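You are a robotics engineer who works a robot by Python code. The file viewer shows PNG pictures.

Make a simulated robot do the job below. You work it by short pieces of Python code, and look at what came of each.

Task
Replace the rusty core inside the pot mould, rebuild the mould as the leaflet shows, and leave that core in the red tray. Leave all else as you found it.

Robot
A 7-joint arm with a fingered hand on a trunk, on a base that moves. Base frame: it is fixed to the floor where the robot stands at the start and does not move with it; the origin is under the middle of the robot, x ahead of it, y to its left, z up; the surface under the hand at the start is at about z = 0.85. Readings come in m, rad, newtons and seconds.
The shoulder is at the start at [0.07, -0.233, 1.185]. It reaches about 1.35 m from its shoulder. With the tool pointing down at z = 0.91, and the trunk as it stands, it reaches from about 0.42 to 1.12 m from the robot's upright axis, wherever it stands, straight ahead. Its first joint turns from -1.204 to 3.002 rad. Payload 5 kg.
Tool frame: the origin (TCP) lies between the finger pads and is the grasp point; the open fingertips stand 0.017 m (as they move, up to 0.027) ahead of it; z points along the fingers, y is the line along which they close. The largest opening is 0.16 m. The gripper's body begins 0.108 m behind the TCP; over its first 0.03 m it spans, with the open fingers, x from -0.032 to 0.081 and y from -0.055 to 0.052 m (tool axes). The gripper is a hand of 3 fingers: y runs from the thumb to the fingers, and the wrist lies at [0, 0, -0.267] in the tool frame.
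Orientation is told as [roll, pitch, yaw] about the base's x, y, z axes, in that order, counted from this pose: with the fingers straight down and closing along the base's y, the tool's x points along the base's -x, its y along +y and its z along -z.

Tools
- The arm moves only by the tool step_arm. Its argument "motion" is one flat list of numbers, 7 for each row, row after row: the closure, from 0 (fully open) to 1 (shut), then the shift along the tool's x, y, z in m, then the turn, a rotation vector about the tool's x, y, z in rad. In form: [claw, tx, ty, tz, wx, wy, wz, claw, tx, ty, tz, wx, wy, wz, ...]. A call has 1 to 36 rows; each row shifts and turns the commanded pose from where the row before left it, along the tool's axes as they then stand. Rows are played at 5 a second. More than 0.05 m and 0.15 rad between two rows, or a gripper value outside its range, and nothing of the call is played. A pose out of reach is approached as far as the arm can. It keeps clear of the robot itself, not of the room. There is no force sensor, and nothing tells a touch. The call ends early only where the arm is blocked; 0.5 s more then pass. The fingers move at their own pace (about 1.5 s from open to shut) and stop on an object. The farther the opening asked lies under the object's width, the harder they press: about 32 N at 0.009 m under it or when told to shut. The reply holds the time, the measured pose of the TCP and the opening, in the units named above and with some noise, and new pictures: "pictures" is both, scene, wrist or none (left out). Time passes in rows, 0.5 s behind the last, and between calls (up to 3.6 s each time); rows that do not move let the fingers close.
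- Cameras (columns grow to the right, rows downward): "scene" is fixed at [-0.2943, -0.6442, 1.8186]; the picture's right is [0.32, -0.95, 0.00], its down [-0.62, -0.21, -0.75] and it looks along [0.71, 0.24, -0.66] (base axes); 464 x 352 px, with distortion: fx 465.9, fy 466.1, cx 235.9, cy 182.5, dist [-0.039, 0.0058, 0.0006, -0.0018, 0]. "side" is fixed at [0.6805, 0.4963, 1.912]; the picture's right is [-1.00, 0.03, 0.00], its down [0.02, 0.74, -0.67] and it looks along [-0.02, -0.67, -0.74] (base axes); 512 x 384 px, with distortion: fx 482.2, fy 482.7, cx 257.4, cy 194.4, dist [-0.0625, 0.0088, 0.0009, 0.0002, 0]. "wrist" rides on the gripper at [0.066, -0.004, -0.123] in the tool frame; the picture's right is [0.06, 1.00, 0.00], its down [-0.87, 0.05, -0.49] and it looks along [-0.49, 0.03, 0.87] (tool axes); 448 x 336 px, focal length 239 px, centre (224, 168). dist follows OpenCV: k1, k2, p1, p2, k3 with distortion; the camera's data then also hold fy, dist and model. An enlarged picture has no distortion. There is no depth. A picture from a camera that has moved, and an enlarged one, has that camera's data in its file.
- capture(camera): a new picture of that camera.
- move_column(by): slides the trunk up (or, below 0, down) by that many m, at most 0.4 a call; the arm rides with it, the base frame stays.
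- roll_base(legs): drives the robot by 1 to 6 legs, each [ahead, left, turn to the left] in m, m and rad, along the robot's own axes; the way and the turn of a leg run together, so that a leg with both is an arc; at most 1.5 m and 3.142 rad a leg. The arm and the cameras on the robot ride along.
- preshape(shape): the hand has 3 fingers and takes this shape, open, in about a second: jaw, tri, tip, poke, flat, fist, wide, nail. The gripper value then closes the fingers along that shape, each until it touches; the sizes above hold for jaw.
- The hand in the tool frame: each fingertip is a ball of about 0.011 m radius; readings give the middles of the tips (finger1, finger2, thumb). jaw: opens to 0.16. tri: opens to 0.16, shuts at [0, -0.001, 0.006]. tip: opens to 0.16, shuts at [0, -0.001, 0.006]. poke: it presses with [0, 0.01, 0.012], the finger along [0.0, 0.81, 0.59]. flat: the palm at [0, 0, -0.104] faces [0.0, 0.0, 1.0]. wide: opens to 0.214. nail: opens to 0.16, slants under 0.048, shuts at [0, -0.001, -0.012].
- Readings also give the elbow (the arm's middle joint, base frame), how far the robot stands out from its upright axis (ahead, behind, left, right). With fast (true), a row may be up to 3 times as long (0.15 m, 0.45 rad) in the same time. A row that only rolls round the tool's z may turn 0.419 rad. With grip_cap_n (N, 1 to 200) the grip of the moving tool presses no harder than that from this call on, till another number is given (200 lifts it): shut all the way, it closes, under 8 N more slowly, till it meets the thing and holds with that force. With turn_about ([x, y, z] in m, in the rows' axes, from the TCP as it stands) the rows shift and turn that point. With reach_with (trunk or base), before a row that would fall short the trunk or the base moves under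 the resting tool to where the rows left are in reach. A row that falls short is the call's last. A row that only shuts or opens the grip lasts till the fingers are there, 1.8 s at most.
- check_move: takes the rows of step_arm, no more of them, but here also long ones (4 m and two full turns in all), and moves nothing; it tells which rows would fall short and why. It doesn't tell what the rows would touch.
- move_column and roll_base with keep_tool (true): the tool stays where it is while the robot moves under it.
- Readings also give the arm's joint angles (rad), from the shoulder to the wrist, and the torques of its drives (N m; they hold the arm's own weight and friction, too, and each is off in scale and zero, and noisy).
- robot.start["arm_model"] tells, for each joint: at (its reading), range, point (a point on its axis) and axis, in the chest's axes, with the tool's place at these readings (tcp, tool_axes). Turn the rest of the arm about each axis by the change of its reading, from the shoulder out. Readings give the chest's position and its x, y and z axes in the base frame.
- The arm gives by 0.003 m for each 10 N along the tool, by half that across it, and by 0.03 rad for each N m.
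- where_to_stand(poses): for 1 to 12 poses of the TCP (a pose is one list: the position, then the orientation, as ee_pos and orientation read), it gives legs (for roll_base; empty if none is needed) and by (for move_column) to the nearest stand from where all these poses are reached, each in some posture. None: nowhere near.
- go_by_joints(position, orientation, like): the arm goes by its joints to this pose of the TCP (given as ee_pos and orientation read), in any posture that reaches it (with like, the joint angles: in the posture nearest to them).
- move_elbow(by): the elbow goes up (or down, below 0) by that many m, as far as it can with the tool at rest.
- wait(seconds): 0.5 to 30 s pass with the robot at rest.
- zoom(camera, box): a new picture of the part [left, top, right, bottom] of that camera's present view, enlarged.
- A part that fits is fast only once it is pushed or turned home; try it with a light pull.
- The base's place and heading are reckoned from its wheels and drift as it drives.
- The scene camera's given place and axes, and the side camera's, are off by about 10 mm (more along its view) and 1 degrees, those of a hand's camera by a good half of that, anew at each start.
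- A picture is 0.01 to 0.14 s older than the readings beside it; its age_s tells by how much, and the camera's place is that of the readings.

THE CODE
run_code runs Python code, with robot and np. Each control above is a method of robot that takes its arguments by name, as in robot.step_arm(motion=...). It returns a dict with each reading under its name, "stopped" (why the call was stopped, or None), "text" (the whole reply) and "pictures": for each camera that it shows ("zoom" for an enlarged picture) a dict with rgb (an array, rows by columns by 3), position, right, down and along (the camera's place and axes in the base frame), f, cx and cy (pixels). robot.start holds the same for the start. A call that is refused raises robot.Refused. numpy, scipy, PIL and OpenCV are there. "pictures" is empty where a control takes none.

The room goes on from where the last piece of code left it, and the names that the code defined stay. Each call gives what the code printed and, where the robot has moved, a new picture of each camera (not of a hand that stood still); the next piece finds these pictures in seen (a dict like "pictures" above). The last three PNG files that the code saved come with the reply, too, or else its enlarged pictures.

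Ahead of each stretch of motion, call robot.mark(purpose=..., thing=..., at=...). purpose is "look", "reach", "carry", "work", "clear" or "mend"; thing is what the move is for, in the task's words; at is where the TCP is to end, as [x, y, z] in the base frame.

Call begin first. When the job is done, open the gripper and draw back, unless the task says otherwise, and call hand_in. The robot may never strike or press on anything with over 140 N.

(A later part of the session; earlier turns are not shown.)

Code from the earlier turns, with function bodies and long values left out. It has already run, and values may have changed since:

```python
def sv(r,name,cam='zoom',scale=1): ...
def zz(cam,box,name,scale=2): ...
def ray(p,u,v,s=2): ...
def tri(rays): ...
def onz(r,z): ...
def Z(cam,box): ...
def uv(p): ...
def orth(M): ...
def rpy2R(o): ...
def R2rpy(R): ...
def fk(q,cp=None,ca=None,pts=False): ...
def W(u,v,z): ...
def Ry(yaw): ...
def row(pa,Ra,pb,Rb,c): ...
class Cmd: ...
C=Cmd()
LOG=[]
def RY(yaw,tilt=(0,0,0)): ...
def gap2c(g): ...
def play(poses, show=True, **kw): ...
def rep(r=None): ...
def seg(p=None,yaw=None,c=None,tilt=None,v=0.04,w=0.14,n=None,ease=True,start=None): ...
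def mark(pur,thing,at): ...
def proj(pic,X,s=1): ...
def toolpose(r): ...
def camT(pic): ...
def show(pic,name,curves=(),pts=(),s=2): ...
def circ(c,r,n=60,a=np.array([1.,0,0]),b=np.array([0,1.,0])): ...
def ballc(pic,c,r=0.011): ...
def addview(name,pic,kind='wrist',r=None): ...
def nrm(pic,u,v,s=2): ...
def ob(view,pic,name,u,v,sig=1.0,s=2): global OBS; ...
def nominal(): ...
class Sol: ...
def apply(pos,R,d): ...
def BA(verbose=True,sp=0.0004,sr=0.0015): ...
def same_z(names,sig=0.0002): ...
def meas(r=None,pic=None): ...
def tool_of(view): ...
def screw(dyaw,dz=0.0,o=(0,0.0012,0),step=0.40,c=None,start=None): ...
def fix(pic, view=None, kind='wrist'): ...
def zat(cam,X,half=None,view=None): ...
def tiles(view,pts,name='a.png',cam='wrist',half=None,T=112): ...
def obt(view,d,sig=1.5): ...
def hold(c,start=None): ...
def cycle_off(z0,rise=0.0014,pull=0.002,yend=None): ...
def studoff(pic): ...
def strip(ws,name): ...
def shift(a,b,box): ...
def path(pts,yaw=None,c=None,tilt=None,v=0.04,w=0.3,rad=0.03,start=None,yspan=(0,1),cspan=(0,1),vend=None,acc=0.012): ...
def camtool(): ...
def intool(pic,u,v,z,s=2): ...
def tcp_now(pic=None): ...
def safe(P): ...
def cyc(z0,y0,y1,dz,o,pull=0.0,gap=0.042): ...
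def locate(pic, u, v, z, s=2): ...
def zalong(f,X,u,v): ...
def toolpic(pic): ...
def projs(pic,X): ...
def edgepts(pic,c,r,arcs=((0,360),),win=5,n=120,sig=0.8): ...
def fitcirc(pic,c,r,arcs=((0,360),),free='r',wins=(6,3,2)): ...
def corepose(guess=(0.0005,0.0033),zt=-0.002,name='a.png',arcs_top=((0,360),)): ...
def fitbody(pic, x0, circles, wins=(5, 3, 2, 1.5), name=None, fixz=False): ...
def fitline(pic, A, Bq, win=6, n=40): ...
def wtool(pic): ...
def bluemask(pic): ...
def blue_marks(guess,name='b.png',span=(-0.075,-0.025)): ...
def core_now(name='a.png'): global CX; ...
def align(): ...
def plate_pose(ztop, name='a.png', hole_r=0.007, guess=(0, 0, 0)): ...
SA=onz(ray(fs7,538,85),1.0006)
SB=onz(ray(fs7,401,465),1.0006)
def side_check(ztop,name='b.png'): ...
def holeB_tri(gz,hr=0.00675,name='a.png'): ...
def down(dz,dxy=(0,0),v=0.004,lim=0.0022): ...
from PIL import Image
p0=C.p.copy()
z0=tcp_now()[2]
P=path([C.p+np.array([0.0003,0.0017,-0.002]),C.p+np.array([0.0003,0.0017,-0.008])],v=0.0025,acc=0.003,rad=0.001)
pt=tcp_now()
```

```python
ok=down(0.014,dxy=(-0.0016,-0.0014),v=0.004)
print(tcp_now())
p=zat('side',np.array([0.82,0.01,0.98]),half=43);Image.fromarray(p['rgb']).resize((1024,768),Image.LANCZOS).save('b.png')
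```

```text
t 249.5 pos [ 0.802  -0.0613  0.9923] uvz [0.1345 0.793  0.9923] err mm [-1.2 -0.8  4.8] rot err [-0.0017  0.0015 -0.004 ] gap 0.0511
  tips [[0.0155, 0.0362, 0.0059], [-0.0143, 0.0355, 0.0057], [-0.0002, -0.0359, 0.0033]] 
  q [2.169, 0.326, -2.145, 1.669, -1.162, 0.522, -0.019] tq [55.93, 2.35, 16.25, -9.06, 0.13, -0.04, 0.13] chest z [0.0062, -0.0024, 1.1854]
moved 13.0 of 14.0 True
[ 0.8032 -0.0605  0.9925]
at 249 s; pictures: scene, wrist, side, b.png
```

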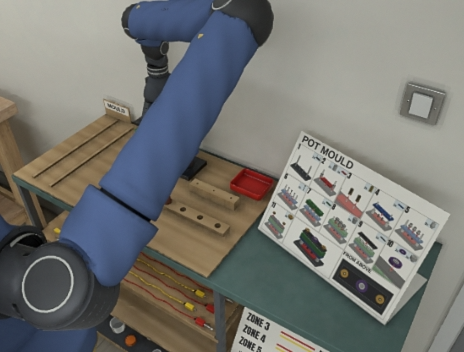

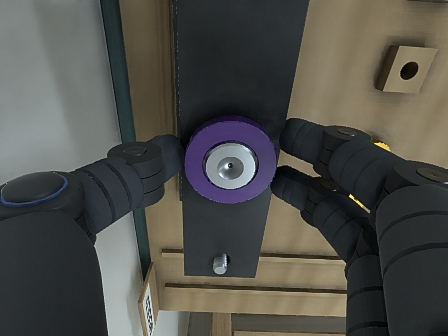

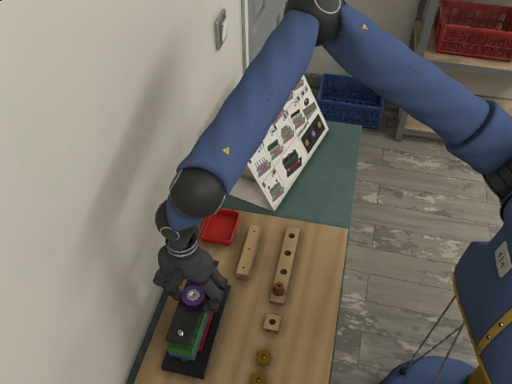

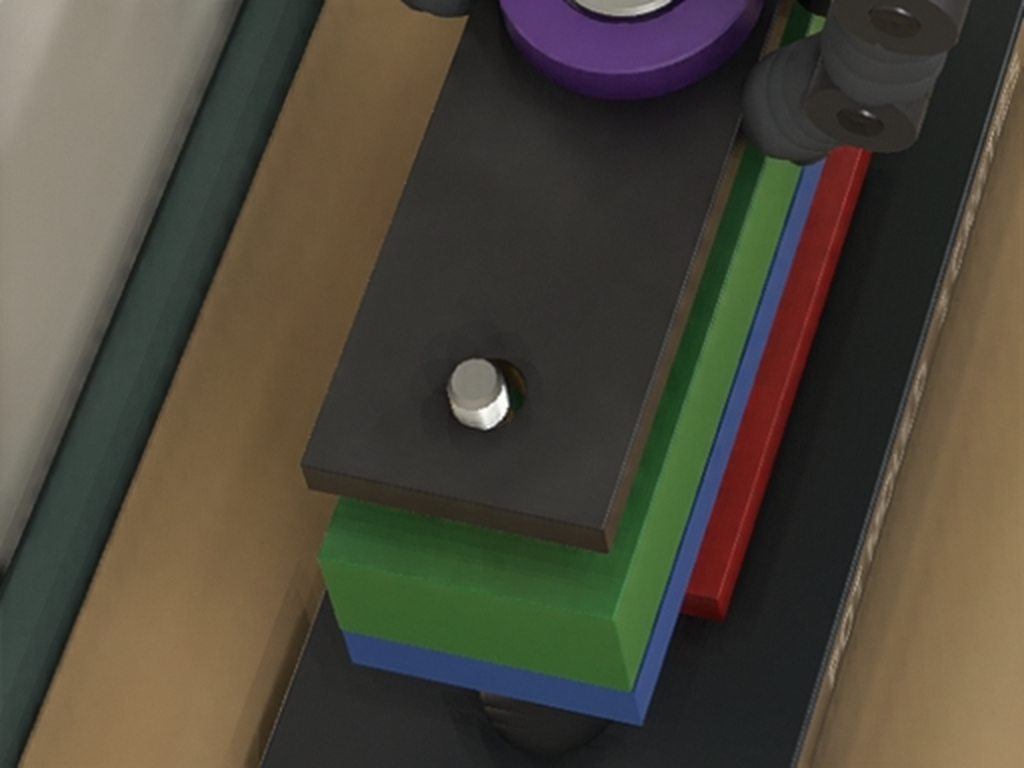

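```python
ok=down(0.0075,dxy=(0.0005,0.0002),v=0.003)
if ok: ok=down(0.0035,v=0.003)
print(tcp_now())
p=zat('side',np.array([0.82,0.01,0.98]),half=43);Image.fromarray(p['rgb']).resize((1024,768),Image.LANCZOS).save('b.png')
```

```text
t 250.5 pos [ 0.8032 -0.0599  0.9851] uvz [0.1362 0.7938 0.9851] err mm [-0.5  0.4  5.1] rot err [-0.0022 -0.0004 -0.004 ] gap 0.051
  tips [[0.0155, 0.0362, 0.0059], [-0.0143, 0.0355, 0.0057], [-0.0002, -0.0359, 0.0033]] 
  q [2.159, 0.328, -2.143, 1.672, -1.155, 0.51, -0.016] tq [53.51, 3.83, 15.34, -8.93, -0.37, 0.1, 0.34] chest z [0.0064, -0.0025, 1.1853]
moved 7.8 of 7.5 True
t 251.1 pos [ 0.8027 -0.0592  0.9826] uvz [0.1367 0.7932 0.9826] err mm [-1.   1.1  6.1] rot err [-0.0007  0.0012 -0.005 ] gap 0.051
  tips [[0.0155, 0.0362, 0.0059], [-0.0143, 0.0355, 0.0057], [-0.0002, -0.0359, 0.0033]] 
  q [2.155, 0.328, -2.145, 1.672, -1.155, 0.506, -0.016] tq [50.76, 3.23, 14.73, -7.25, -0.29, 0.21, 0.21] chest z [0.0061, -0.0024, 1.1854]
moved 2.1 of 3.5 True
[ 0.8035 -0.0592  0.9825]
at 251 s; pictures: scene, wrist, side, b.png
```

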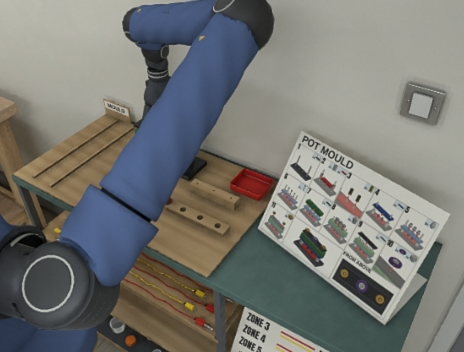

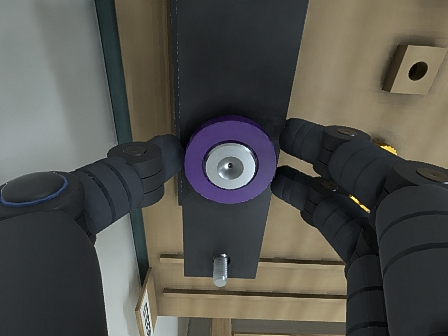

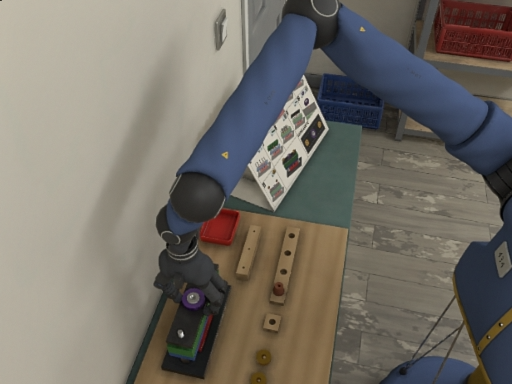

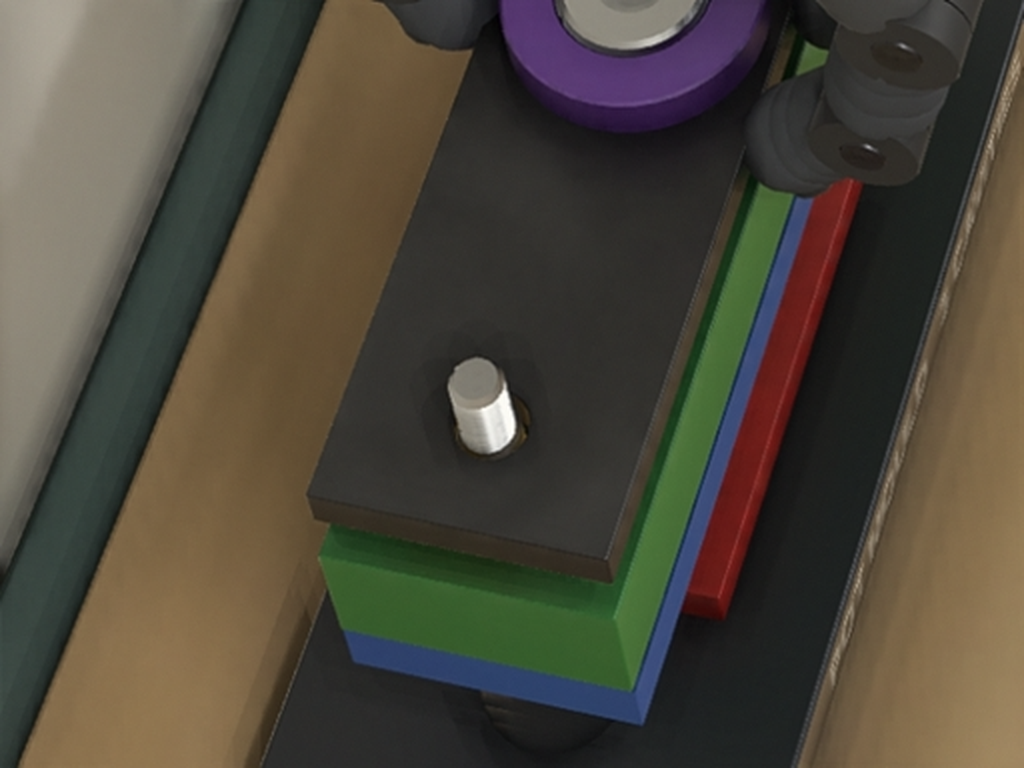

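```python
for i,l in enumerate(LOG[:30]):
    if 'cmd' in l:
        print(i,l['time'],l['ee_pos'],l['orientation'],l['finger_gap'],np.round(l['cmd'][0],4),round(l['cmd'][2],3),round(l['cmd'][3],3),l['fingertips'],l['joint torques'][-1], l['joint angles'][-1])
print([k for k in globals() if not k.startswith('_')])
```

```text
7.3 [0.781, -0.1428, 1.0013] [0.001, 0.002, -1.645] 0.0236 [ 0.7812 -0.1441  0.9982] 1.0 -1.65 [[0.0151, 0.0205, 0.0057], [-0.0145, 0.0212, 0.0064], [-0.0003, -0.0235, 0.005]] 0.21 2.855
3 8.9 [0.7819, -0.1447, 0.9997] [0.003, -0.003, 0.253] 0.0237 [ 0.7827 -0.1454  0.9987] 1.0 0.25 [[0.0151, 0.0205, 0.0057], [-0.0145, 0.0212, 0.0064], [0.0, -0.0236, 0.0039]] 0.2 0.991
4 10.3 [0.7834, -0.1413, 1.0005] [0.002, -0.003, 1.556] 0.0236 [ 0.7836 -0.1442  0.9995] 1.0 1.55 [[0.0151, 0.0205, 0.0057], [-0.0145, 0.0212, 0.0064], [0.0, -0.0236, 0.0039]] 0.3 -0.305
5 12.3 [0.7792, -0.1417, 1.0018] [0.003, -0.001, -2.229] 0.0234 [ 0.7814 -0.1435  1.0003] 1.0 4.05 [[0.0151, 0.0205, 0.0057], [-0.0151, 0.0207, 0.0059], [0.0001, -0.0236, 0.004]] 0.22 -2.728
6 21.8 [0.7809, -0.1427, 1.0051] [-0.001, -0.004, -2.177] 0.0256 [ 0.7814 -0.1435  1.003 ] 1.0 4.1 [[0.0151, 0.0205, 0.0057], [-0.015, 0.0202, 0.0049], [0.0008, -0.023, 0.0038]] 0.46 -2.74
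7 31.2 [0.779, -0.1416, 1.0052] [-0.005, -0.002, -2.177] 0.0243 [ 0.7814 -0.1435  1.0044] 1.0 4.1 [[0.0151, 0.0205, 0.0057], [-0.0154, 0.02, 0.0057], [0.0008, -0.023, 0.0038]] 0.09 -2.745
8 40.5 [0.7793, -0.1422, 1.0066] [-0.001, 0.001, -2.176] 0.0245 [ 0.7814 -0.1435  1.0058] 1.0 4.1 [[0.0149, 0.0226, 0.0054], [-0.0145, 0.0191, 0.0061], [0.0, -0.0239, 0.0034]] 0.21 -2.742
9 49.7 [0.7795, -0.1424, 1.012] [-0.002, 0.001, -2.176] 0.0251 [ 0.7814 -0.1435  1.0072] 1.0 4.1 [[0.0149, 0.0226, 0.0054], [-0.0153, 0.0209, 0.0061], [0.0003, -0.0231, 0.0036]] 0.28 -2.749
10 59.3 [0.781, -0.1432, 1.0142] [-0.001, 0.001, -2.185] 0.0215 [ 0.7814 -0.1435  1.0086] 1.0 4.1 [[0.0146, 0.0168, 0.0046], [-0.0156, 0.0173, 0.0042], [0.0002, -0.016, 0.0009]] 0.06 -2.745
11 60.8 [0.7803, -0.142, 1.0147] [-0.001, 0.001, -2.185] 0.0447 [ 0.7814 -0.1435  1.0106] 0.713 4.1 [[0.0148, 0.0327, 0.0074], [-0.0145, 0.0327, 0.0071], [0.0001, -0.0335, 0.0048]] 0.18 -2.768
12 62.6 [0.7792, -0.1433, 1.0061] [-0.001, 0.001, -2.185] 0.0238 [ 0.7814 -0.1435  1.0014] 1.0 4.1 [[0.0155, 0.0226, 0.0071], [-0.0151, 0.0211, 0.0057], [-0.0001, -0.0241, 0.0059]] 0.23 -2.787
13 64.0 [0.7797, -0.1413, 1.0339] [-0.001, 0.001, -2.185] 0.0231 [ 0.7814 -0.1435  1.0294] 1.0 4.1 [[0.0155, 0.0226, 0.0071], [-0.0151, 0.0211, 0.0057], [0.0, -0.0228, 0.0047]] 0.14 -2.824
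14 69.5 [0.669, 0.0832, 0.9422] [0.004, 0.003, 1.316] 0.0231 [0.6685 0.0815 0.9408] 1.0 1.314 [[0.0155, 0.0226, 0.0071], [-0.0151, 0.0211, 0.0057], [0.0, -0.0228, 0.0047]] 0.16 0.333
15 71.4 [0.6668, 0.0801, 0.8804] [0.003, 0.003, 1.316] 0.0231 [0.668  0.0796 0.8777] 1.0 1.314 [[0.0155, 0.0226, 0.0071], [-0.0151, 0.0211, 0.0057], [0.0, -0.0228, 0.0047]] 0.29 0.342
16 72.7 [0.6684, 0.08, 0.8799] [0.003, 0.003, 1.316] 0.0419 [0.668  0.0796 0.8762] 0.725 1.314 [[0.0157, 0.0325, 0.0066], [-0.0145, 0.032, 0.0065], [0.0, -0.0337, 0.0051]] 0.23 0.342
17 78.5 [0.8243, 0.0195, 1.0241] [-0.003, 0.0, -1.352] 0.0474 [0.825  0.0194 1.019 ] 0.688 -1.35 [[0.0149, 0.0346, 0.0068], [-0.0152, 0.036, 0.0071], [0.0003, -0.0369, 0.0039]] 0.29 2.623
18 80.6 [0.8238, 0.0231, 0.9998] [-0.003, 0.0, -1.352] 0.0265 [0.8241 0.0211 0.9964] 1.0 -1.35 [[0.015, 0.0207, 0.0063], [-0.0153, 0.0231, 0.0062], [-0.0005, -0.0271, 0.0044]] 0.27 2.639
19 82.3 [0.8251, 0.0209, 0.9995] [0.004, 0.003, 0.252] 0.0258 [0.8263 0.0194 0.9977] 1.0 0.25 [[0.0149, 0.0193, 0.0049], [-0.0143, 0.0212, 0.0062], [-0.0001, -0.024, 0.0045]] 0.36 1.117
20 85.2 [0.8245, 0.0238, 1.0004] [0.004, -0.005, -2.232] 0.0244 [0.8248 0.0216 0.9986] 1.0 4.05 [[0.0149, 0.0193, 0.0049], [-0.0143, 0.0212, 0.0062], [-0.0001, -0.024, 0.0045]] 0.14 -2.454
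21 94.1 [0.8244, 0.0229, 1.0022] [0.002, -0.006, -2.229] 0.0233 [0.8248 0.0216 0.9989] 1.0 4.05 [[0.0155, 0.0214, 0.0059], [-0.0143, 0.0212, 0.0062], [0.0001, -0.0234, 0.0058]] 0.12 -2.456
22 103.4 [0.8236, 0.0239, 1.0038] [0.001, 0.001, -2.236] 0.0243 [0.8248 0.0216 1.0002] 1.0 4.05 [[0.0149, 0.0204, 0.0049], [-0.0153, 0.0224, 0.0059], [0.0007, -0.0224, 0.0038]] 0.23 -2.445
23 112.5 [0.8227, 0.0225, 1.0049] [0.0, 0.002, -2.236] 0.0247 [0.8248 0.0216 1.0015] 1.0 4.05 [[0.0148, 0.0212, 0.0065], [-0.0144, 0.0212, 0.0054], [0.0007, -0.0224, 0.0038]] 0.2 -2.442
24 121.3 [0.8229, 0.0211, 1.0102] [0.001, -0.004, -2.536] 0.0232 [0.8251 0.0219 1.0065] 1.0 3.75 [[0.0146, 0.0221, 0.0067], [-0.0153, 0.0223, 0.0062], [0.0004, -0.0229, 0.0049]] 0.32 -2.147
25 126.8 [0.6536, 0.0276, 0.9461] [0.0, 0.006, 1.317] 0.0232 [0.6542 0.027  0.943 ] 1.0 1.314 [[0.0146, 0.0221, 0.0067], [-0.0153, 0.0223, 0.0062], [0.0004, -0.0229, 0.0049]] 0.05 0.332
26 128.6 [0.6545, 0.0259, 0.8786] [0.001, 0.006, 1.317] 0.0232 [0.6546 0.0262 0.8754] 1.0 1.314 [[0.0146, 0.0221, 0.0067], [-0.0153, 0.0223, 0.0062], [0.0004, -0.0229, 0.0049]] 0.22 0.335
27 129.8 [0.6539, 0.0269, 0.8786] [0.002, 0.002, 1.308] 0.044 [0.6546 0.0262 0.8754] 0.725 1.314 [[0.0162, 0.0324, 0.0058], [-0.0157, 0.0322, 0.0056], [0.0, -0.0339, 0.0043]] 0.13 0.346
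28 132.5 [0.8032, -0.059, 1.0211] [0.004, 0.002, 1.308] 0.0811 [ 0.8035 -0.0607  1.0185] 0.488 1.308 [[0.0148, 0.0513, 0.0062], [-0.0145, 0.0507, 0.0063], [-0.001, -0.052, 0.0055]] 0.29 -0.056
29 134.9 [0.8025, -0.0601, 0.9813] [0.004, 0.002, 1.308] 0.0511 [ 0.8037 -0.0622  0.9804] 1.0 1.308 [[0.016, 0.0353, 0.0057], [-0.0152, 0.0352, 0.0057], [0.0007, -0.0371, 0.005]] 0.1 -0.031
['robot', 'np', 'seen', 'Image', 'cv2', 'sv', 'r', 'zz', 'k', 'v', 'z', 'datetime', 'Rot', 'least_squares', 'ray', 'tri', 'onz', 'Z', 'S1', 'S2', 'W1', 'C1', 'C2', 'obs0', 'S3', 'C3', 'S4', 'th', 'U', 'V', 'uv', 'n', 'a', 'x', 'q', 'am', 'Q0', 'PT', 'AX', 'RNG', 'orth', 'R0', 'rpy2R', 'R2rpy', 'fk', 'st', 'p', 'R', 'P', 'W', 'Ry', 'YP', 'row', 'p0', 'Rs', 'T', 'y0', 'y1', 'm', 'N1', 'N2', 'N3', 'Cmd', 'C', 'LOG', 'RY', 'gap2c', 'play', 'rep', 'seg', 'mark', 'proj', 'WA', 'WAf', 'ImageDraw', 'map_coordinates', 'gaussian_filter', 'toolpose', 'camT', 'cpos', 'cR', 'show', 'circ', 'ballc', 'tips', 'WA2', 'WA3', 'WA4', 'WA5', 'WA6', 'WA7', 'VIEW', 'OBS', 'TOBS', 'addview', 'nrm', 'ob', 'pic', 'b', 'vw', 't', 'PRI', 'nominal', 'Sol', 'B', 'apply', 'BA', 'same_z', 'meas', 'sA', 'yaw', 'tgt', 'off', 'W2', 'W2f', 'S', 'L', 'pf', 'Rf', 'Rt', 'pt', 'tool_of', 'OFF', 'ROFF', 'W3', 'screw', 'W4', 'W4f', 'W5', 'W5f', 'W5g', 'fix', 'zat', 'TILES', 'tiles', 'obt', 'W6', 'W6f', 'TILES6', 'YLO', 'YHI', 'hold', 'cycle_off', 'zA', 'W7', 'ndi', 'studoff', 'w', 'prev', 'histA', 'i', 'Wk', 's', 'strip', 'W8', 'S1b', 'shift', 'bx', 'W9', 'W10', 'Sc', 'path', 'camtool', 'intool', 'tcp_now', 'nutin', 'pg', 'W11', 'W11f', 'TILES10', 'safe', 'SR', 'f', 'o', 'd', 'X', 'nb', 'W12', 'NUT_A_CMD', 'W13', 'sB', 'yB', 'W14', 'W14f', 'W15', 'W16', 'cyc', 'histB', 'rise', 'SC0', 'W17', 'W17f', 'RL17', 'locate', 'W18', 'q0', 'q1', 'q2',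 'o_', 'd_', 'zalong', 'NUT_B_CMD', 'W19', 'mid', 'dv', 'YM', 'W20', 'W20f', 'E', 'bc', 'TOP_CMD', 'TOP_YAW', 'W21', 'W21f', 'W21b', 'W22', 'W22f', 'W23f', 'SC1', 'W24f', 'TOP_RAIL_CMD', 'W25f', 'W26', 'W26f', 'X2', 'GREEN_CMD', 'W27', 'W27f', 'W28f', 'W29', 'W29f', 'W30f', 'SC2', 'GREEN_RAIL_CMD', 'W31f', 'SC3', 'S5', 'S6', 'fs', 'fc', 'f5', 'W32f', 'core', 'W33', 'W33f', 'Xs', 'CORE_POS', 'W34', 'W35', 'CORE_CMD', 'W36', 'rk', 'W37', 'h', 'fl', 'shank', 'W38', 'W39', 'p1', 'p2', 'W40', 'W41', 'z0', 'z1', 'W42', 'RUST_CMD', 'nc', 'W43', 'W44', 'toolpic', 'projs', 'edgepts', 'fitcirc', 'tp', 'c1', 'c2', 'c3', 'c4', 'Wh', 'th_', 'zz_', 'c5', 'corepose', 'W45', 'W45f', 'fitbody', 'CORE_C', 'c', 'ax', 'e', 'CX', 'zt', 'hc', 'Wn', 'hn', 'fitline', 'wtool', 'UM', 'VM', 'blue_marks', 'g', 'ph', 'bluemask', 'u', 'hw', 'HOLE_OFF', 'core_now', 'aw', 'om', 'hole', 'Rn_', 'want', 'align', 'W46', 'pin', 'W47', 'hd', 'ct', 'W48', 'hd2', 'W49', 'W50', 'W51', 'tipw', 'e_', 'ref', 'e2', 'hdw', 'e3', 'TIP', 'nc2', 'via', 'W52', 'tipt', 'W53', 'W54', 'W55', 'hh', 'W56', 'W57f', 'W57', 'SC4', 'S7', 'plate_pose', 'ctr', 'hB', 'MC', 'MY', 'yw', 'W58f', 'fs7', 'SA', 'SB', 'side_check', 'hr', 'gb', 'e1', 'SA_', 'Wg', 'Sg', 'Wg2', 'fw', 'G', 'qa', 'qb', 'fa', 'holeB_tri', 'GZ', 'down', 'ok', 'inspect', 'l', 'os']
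at 251 s; pictures: none, as the robot has not moved
```

```python
p=zat('side',np.array([0.66,0.04,0.875]),half=43);Image.fromarray(p['rgb']).resize((1024,768),Image.LANCZOS).save('b.png');PS=p
for g in ([0.665,0.081,0.876],[0.651,0.028,0.876]): print(proj(p,np.array(g))*2)
```

```text
[494.9344 721.7357]
[556.6061 442.5102]
at 251 s; pictures: b.png
```

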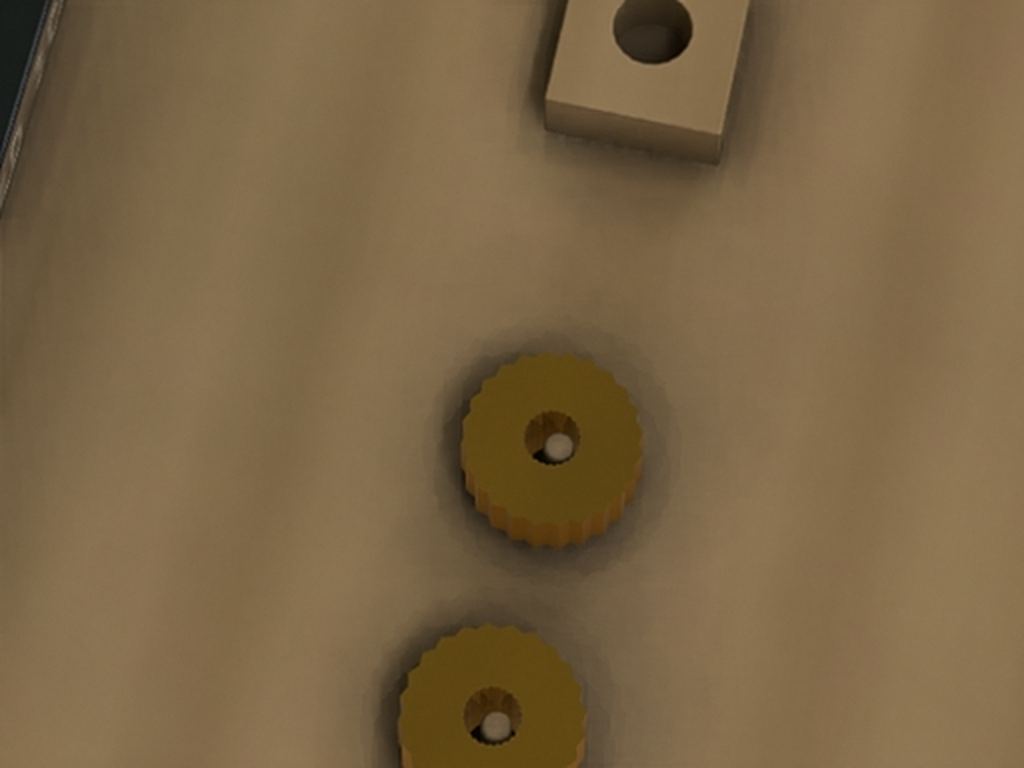

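```python
nB=onz(ray(PS,552,437,2),0.876);nA=onz(ray(PS,492,712,2),0.876);print(nB,nA)
mark('clear','top plate',[0.803,-0.06,1.04])
play(hold(0.49),show=False)
mark('reach','knurled nut',[0.654,0.027,0.878])
p0=C.p.copy()
P=path([[p0[0],p0[1],1.04],[0.70,-0.001,1.035],[0.6546,0.0262,0.98],[0.6546,0.0262,0.897]],yaw=1.314,c=gap2c(0.05),cspan=(0.3,0.8),v=0.045,rad=0.035,acc=0.012)
print(len(P));play(safe(P))
pt=tcp_now();print(pt)
pw=toolpic(Z('wrist',[170,95,290,185]))
fc=fitcirc(pw,[0,0.002,pt[2]-0.876],0.0054,wins=(14,5,2));print(fc)
show(pw,'a.png',[circ(fc[0],fc[1]),circ(fc[0],0.017)])
p=zat('scene',np.array([0.803,-0.06,0.94]),half=40);Image.fromarray(p['rgb']).resize((928,704),Image.LANCZOS).save('c.png')
PS=zat('side',np.array([0.803,-0.06,0.98]),half=70);Image.fromarray(PS['rgb']).resize((1024,768),Image.LANCZOS).save('b.png')
```

```text
[0.6519 0.0268 0.876 ] [0.6656 0.0791 0.876 ]
11
t 255.1 pos [0.653  0.0265 0.9017] uvz [0.1837 0.6272 0.9017] err mm [-1.6  0.3  4.7] rot err [-0.0003 -0.001  -0.003 ] gap 0.0509
  tips [[0.0154, 0.0352, 0.0065], [-0.0151, 0.0354, 0.0063], [0.0, -0.0372, 0.004]] 
  q [2.077, 0.283, -2.037, 1.99, -1.094, 0.314, 0.356] tq [47.84, 5.07, 14.74, -6.02, 0.03, 0.01, 0.26] chest z [0.0055, -0.0023, 1.1848]
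[0.6541 0.0268 0.9013]
(array([-0.0001,  0.0015,  0.0253]), np.float64(0.005340366760192021), 0.081, 120)
at 255 s; pictures: scene, wrist, side, a.png, c.png, b.png
```

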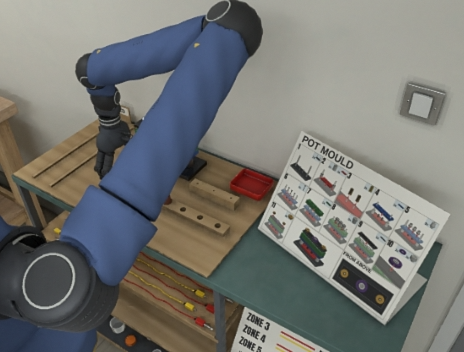

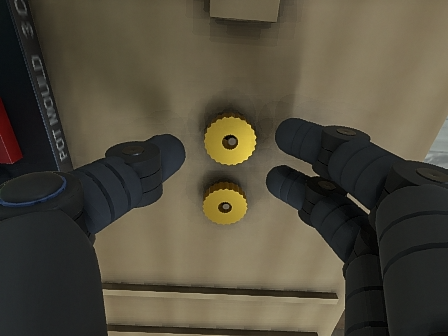

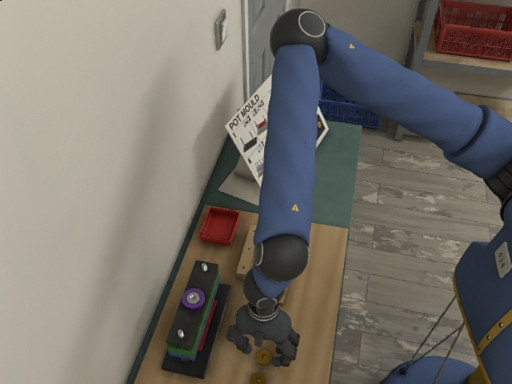

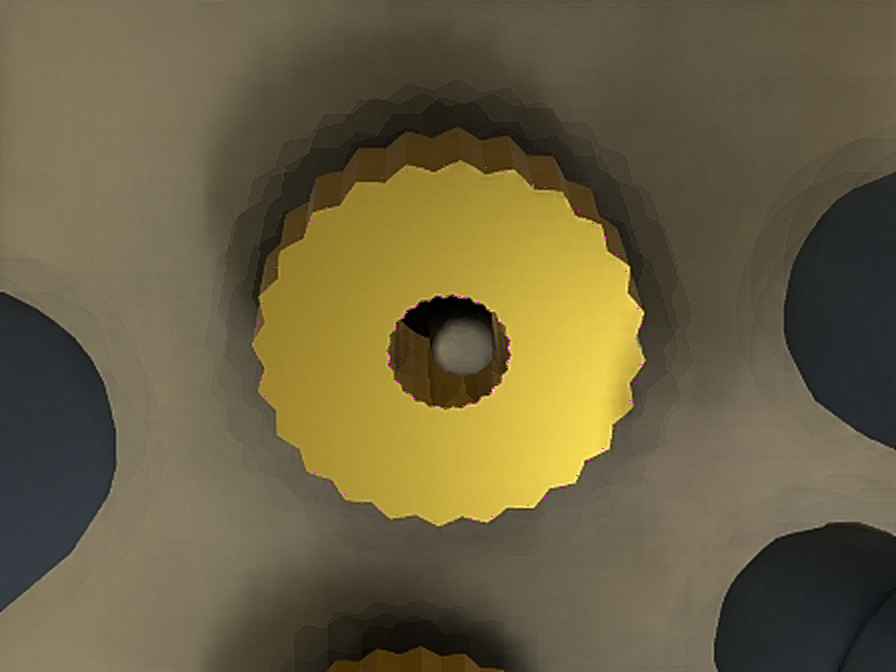

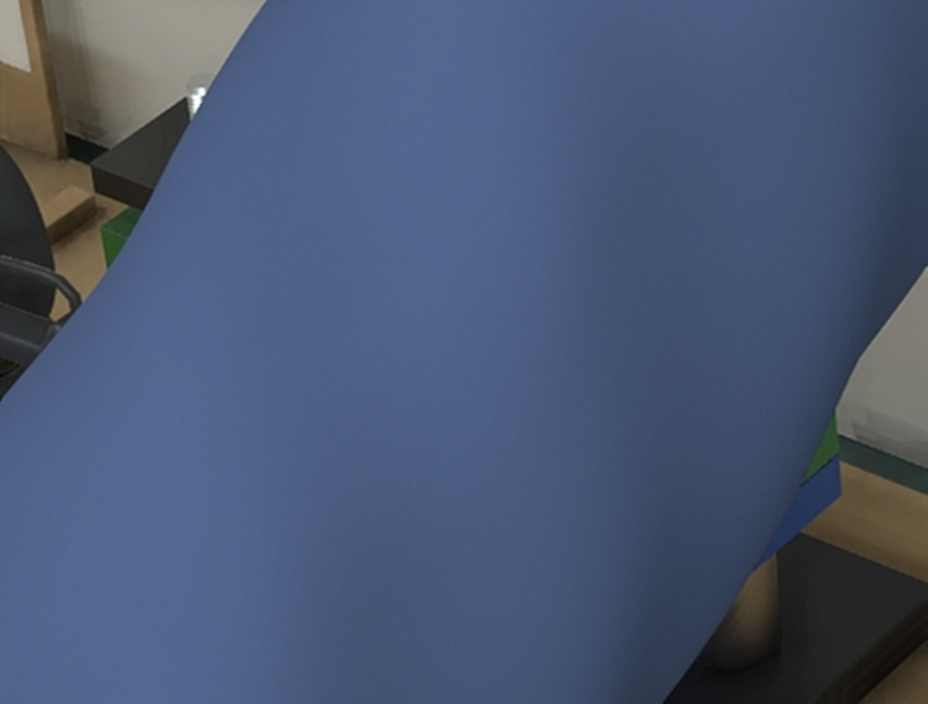

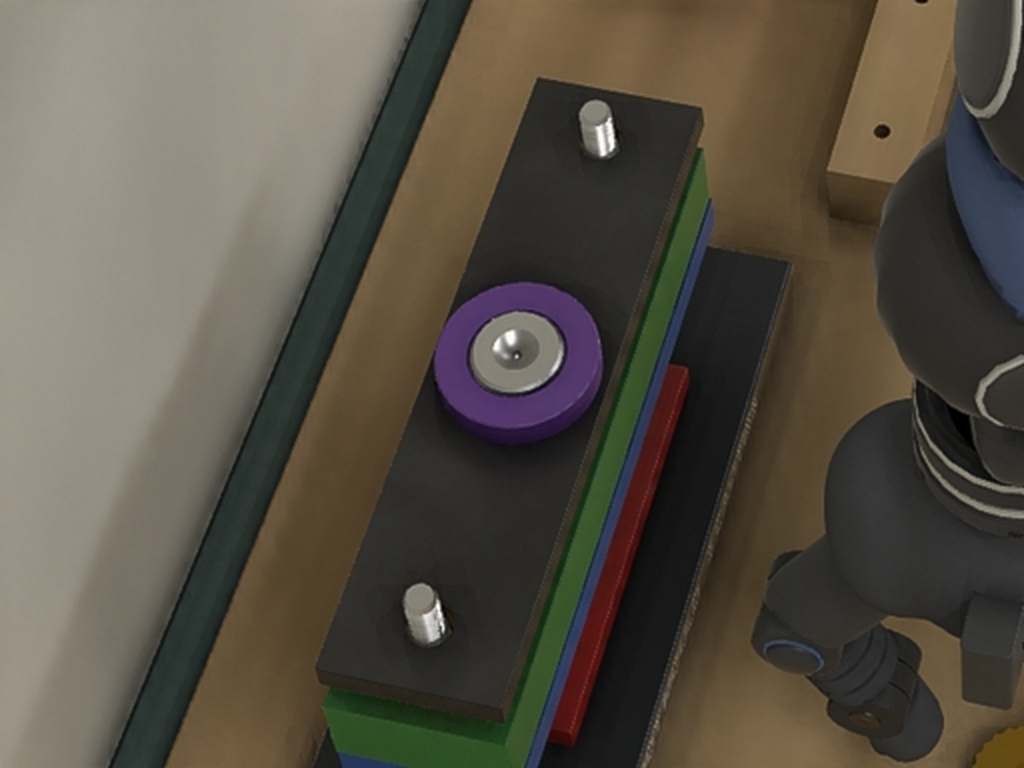

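```python
im=Image.new('RGB',(1024,384));SS=[]
for k,g in enumerate([SA,SB]):
    g=np.array([g[0],g[1],1.0006]);ps=zat('side',g,half=43)
    f_=fitcirc(ps,g,0.0042,wins=(5,3,2));print(f_, g);SS.append(f_[0])
    q=proj(ps,g);I_=show(ps,None,[circ(f_[0],f_[1])],s=4).crop((int(q[0]*4-256),int(q[1]*4-192),int(q[0]*4+256),int(q[1]*4+192)));im.paste(I_,(512*k,0))
im.save('a.png');print(np.linalg.norm(SS[0]-SS[1]))
```

```text
(array([ 0.7807, -0.1414,  1.0006]), np.float64(0.004921218761826904), 0.107, 112) [ 0.7803 -0.1411  1.0006]
(array([0.8245, 0.0221, 1.0006]), np.float64(0.004867008645369814), 0.095, 101) [0.824  0.0221 1.0006]
0.16928891529829196
at 255 s; pictures: a.png
```

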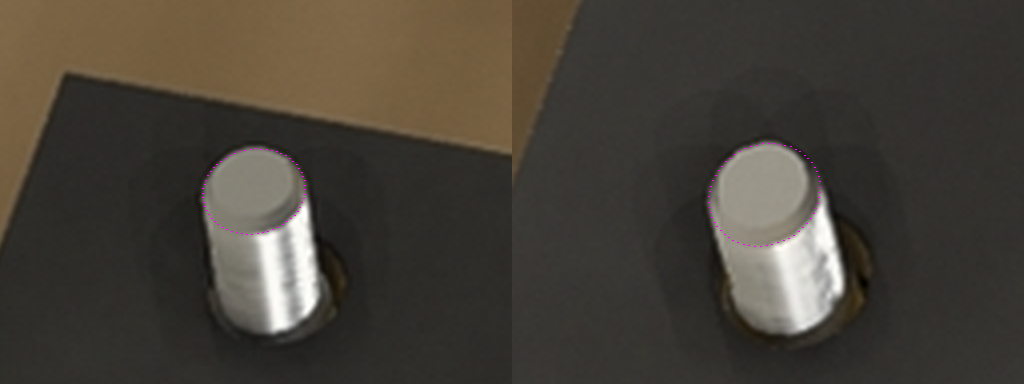

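```python
SA2=np.array([0.7808,-0.1418,1.0006]);SB2=np.array([0.8246,0.0217,1.0006])
mark('reach','knurled nut',[0.654,0.027,0.878])
P=path([C.p+np.array([-0.0003,0,-0.0232])],v=0.010,acc=0.005,c=gap2c(0.043))
play(P)
pt=tcp_now();print(pt)
pw=toolpic(Z('wrist',[170,115,290,205]))
fc=fitcirc(pw,[0,0.002,pt[2]-0.876],0.0054,wins=(14,5,2));print(fc)
if abs(pt[2]-0.878)<0.0012 and np.linalg.norm(fc[0][:2]-[0,0.0015])<0.003:
    play(hold(1.0))
    pt=tcp_now();print(pt)
    pw=toolpic(Z('wrist',[170,115,290,205]))
    fc=fitcirc(pw,[0,0.002,pt[2]-0.876],0.0054,wins=(14,5,2));print(fc)
show(pw,'a.png',[circ(fc[0],fc[1]),circ(fc[0],0.017)]);
```

```text
t 256.5 pos [0.6531 0.0284 0.8785] uvz [0.1856 0.6268 0.8785] err mm [-1.2  2.2  4.7] rot err [-0.0003 -0.001  -0.003 ] gap 0.0434
  tips [[0.0153, 0.0328, 0.0072], [-0.015, 0.0317, 0.0061], [0.0001, -0.0338, 0.0049]] 
  q [2.051, 0.272, -2.058, 1.984, -1.075, 0.283, 0.36] tq [47.01, 4.53, 14.9, -4.15, 0.08, -0.05, 0.21] chest z [0.0056, -0.0023, 1.1849]
[0.6537 0.0283 0.8786]
(array([0.0011, 0.0022, 0.0026]), np.float64(0.005364261443814351), 0.076, 120)
t 257.8 pos [0.6532 0.0283 0.8783] uvz [0.1855 0.627  0.8783] err mm [-1.1  2.1  4.5] rot err [-0.0003 -0.001  -0.003 ] gap 0.0236
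  tips [[0.0146, 0.0234, 0.0059], [-0.0151, 0.0212, 0.0065], [-0.0003, -0.0225, 0.0049]] 
  q [2.051, 0.272, -2.058, 1.984, -1.075, 0.283, 0.36] tq [49.49, 4.82, 15.5, -4.16, 0.08, 0.19, 0.34] chest z [0.0057, -0.0023, 1.1848]
[0.6538 0.0282 0.8784]
(array([0.0014, 0.0015, 0.0024]), np.float64(0.005370576402927837), 0.083, 120)
at 258 s; pictures: scene, wrist, side, a.png
```

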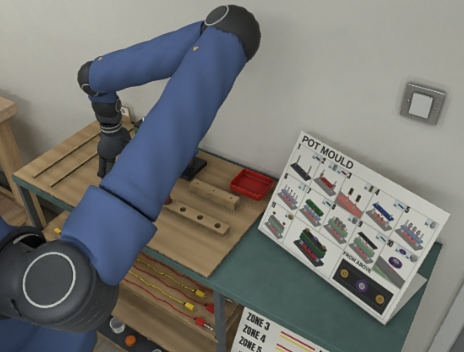

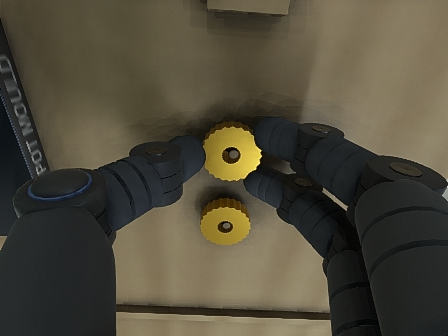

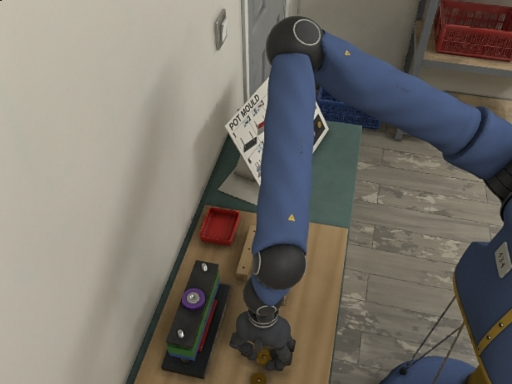

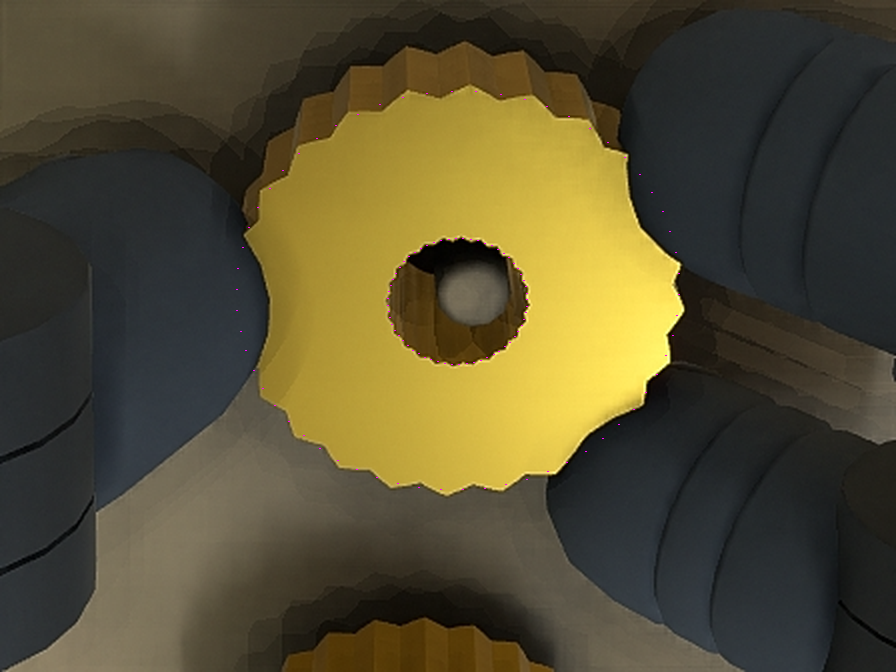

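```python
oN=np.array([0.0014,0.0015,0.0])
tc=SB2+np.array([0.0008,0,0])-Ry(4.05)@oN;print(tc)
mark('carry','knurled nut',[tc[0],tc[1],1.007])
cm=tc+np.array([0.0008,-0.0012,0])
p0=C.p.copy()
P=path([[p0[0],p0[1],0.91]],v=0.015,acc=0.008,vend=4)
P+=path([[p0[0]+0.01,p0[1],1.0],[0.73,cm[1],1.05],[cm[0],cm[1],1.05],[cm[0],cm[1],1.0215]],yaw=4.05,v=0.04,w=0.145,rad=0.04,acc=0.012,start=P[-1],yspan=(0,0.97))
P=safe(P);print(len(P));play(P)
pt=tcp_now();print(pt)
pw=toolpic(Z('wrist',[170,115,290,205]))
fc=fitcirc(pw,[0.001,0.002,0.0024],0.0054,wins=(14,5,2));print(fc)
show(pw,'a.png',[circ(fc[0],fc[1]),circ(fc[0],0.017)]);
ps=zat('side',np.array([0.8246,0.0217,1.01]),half=43);show(ps,'b.png',[circ(SB2,0.005)]);
```

```text
[0.8234 0.0215 1.0006]
30
t 264.3 pos [0.8217 0.022  1.0273] uvz [0.2201 0.792  1.0273] err mm [-2.5  1.7  5.8] rot err [ 0.0041 -0.0045 -0.0018] gap 0.0233
  tips [[0.0146, 0.0234, 0.0059], [-0.0147, 0.0209, 0.0063], [0.0, -0.0217, 0.003]] 
  q [2.302, 0.11, -2.337, 1.574, -0.899, 0.716, -2.618] tq [50.61, 7.37, 10.71, -11.18, -0.04, 0.14, 0.24] chest z [0.0059, -0.0019, 1.1851]
[0.8219 0.0223 1.0273]
(array([0.0014, 0.0029, 0.0024]), np.float64(0.0054199355081850495), 0.079, 117)
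at 264 s; pictures: scene, wrist, side, a.png, b.png
```

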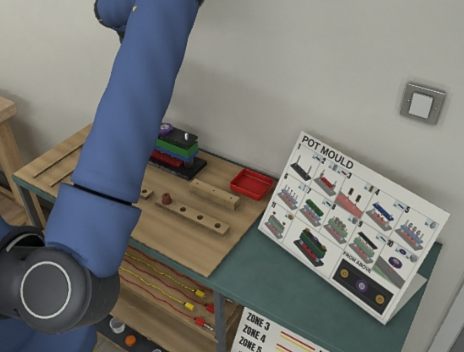

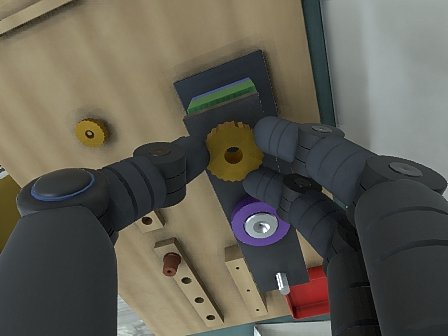

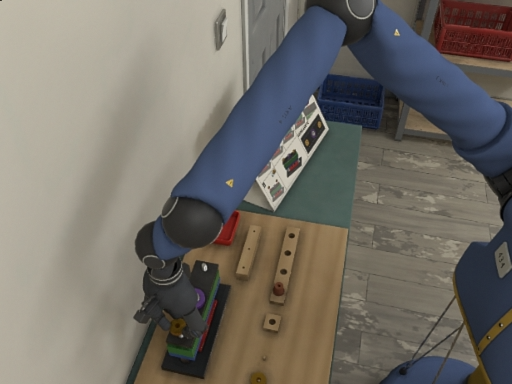

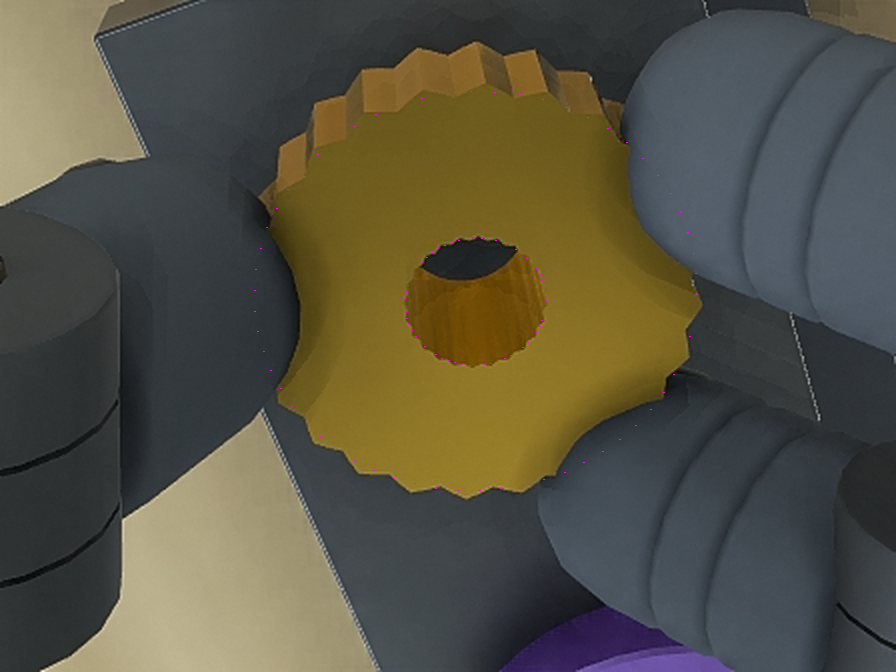

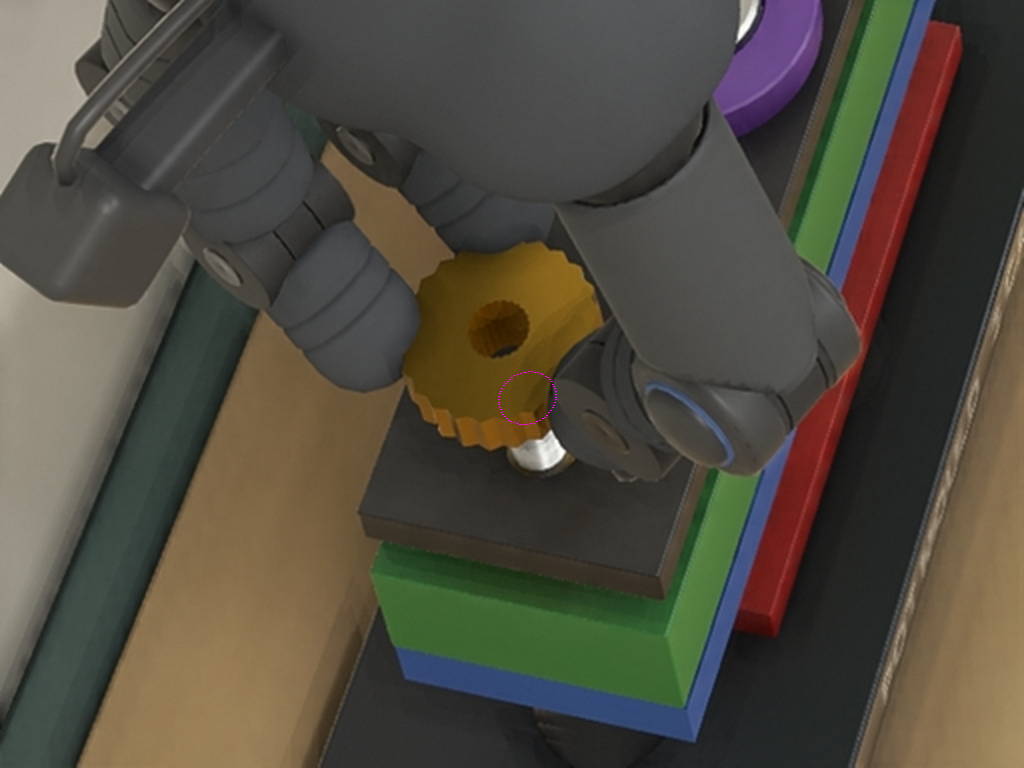

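```python
def nut_meas(ST,ztop=0.0024,arcs=((135,225),)):
    pt=tcp_now()
    w0=Z('wrist',[190,125,280,192.5]);pw=toolpic(w0)
    fc=fitcirc(pw,[0.001,0.002,ztop],0.0054,wins=(18,5,2))
    fb=fitcirc(pw,fc[0]+[0,0,0.016],0.0054,arcs=arcs,free=None,wins=(10,4,2))
    im=Image.new('RGB',(1920,768));im.paste(show(pw,None,[circ(fc[0],fc[1]),circ(fb[0],0.0054),circ(fc[0]+[0,0,0.010],0.017)]),(0,0))
    p2,R2=wtool(fix(w0));top=pt+R2@fc[0];bot=pt+R2@fb[0]
    ps=zat('side',top,half=43);hs=fitcirc(ps,top,0.0054,wins=(8,4,2))
    im.paste(show(ps,None,[circ(hs[0],hs[1]),circ(ST,0.005)]),(896,0));im.resize((1440,576)).save('a.png')
    print('top in tool',fc,'\nbottom-top in tool mm',np.round((fb[0]-fc[0])*1000,2),fb[2:],'world',np.round((bot-top)*1000,2))
    print('hand: top',top,'side: top',hs)
    print('stud - nut bottom: hand',np.round((ST-bot)*1000,1),'side',np.round((ST-hs[0]-(bot-top))*1000,1))
    return fc[0],top,bot,hs[0]
NM=nut_meas(SB2)
```

```text
top in tool (array([0.0013, 0.0029, 0.0024]), np.float64(0.00541008357490158), 0.087, 110) 
bottom-top in tool mm [-0.2  -0.48 16.  ] (0.032, 29) world [ -0.4    0.17 -16.  ]
hand: top [0.8249 0.0216 1.0249] side: top (array([0.8265, 0.0209, 1.0249]), np.float64(0.005304596270012051), 0.085, 120)
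stud - nut bottom: hand [ 0.  -0.1 -8.3] side [-1.5  0.6 -8.3]
at 264 s; pictures: a.png
```

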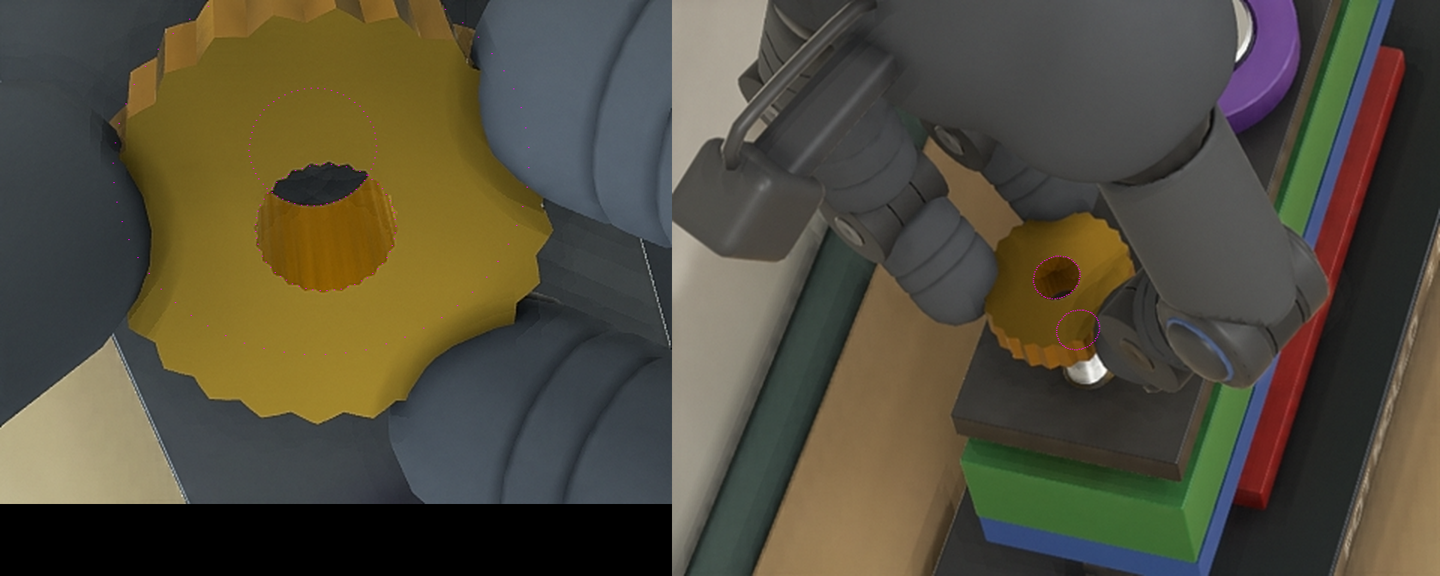

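```python
play(path([C.p+np.array([-0.0018,0.0004,-0.0058])],v=0.003,acc=0.003))
NM=nut_meas(SB2)
```

```text
t 265.3 pos [0.8213 0.0213 1.0207] uvz [0.2194 0.7918 1.0207] err mm [-1.1  0.6  5. ] rot err [ 0.0041 -0.0045 -0.0038] gap 0.0233
  tips [[0.0146, 0.0234, 0.0059], [-0.0147, 0.0209, 0.0063], [0.0, -0.0217, 0.003]] 
  q [2.297, 0.113, -2.335, 1.581, -0.895, 0.705, -2.613] tq [51.85, 8.66, 11.55, -12.13, 0.05, -0.03, 0.41] chest z [0.006, -0.0019, 1.185]
top in tool (array([0.0014, 0.0029, 0.0024]), np.float64(0.0054071177185689955), 0.078, 106) 
bottom-top in tool mm [-0.24 -0.53 16.  ] (0.032, 29) world [ -0.49   0.16 -16.  ]
hand: top [0.824  0.0211 1.0184] side: top (array([0.8248, 0.0206, 1.0184]), np.float64(0.005325222880668796), 0.079, 119)
stud - nut bottom: hand [ 1.1  0.4 -1.8] side [ 0.3  1.  -1.8]
at 265 s; pictures: scene, wrist, side, a.png
```

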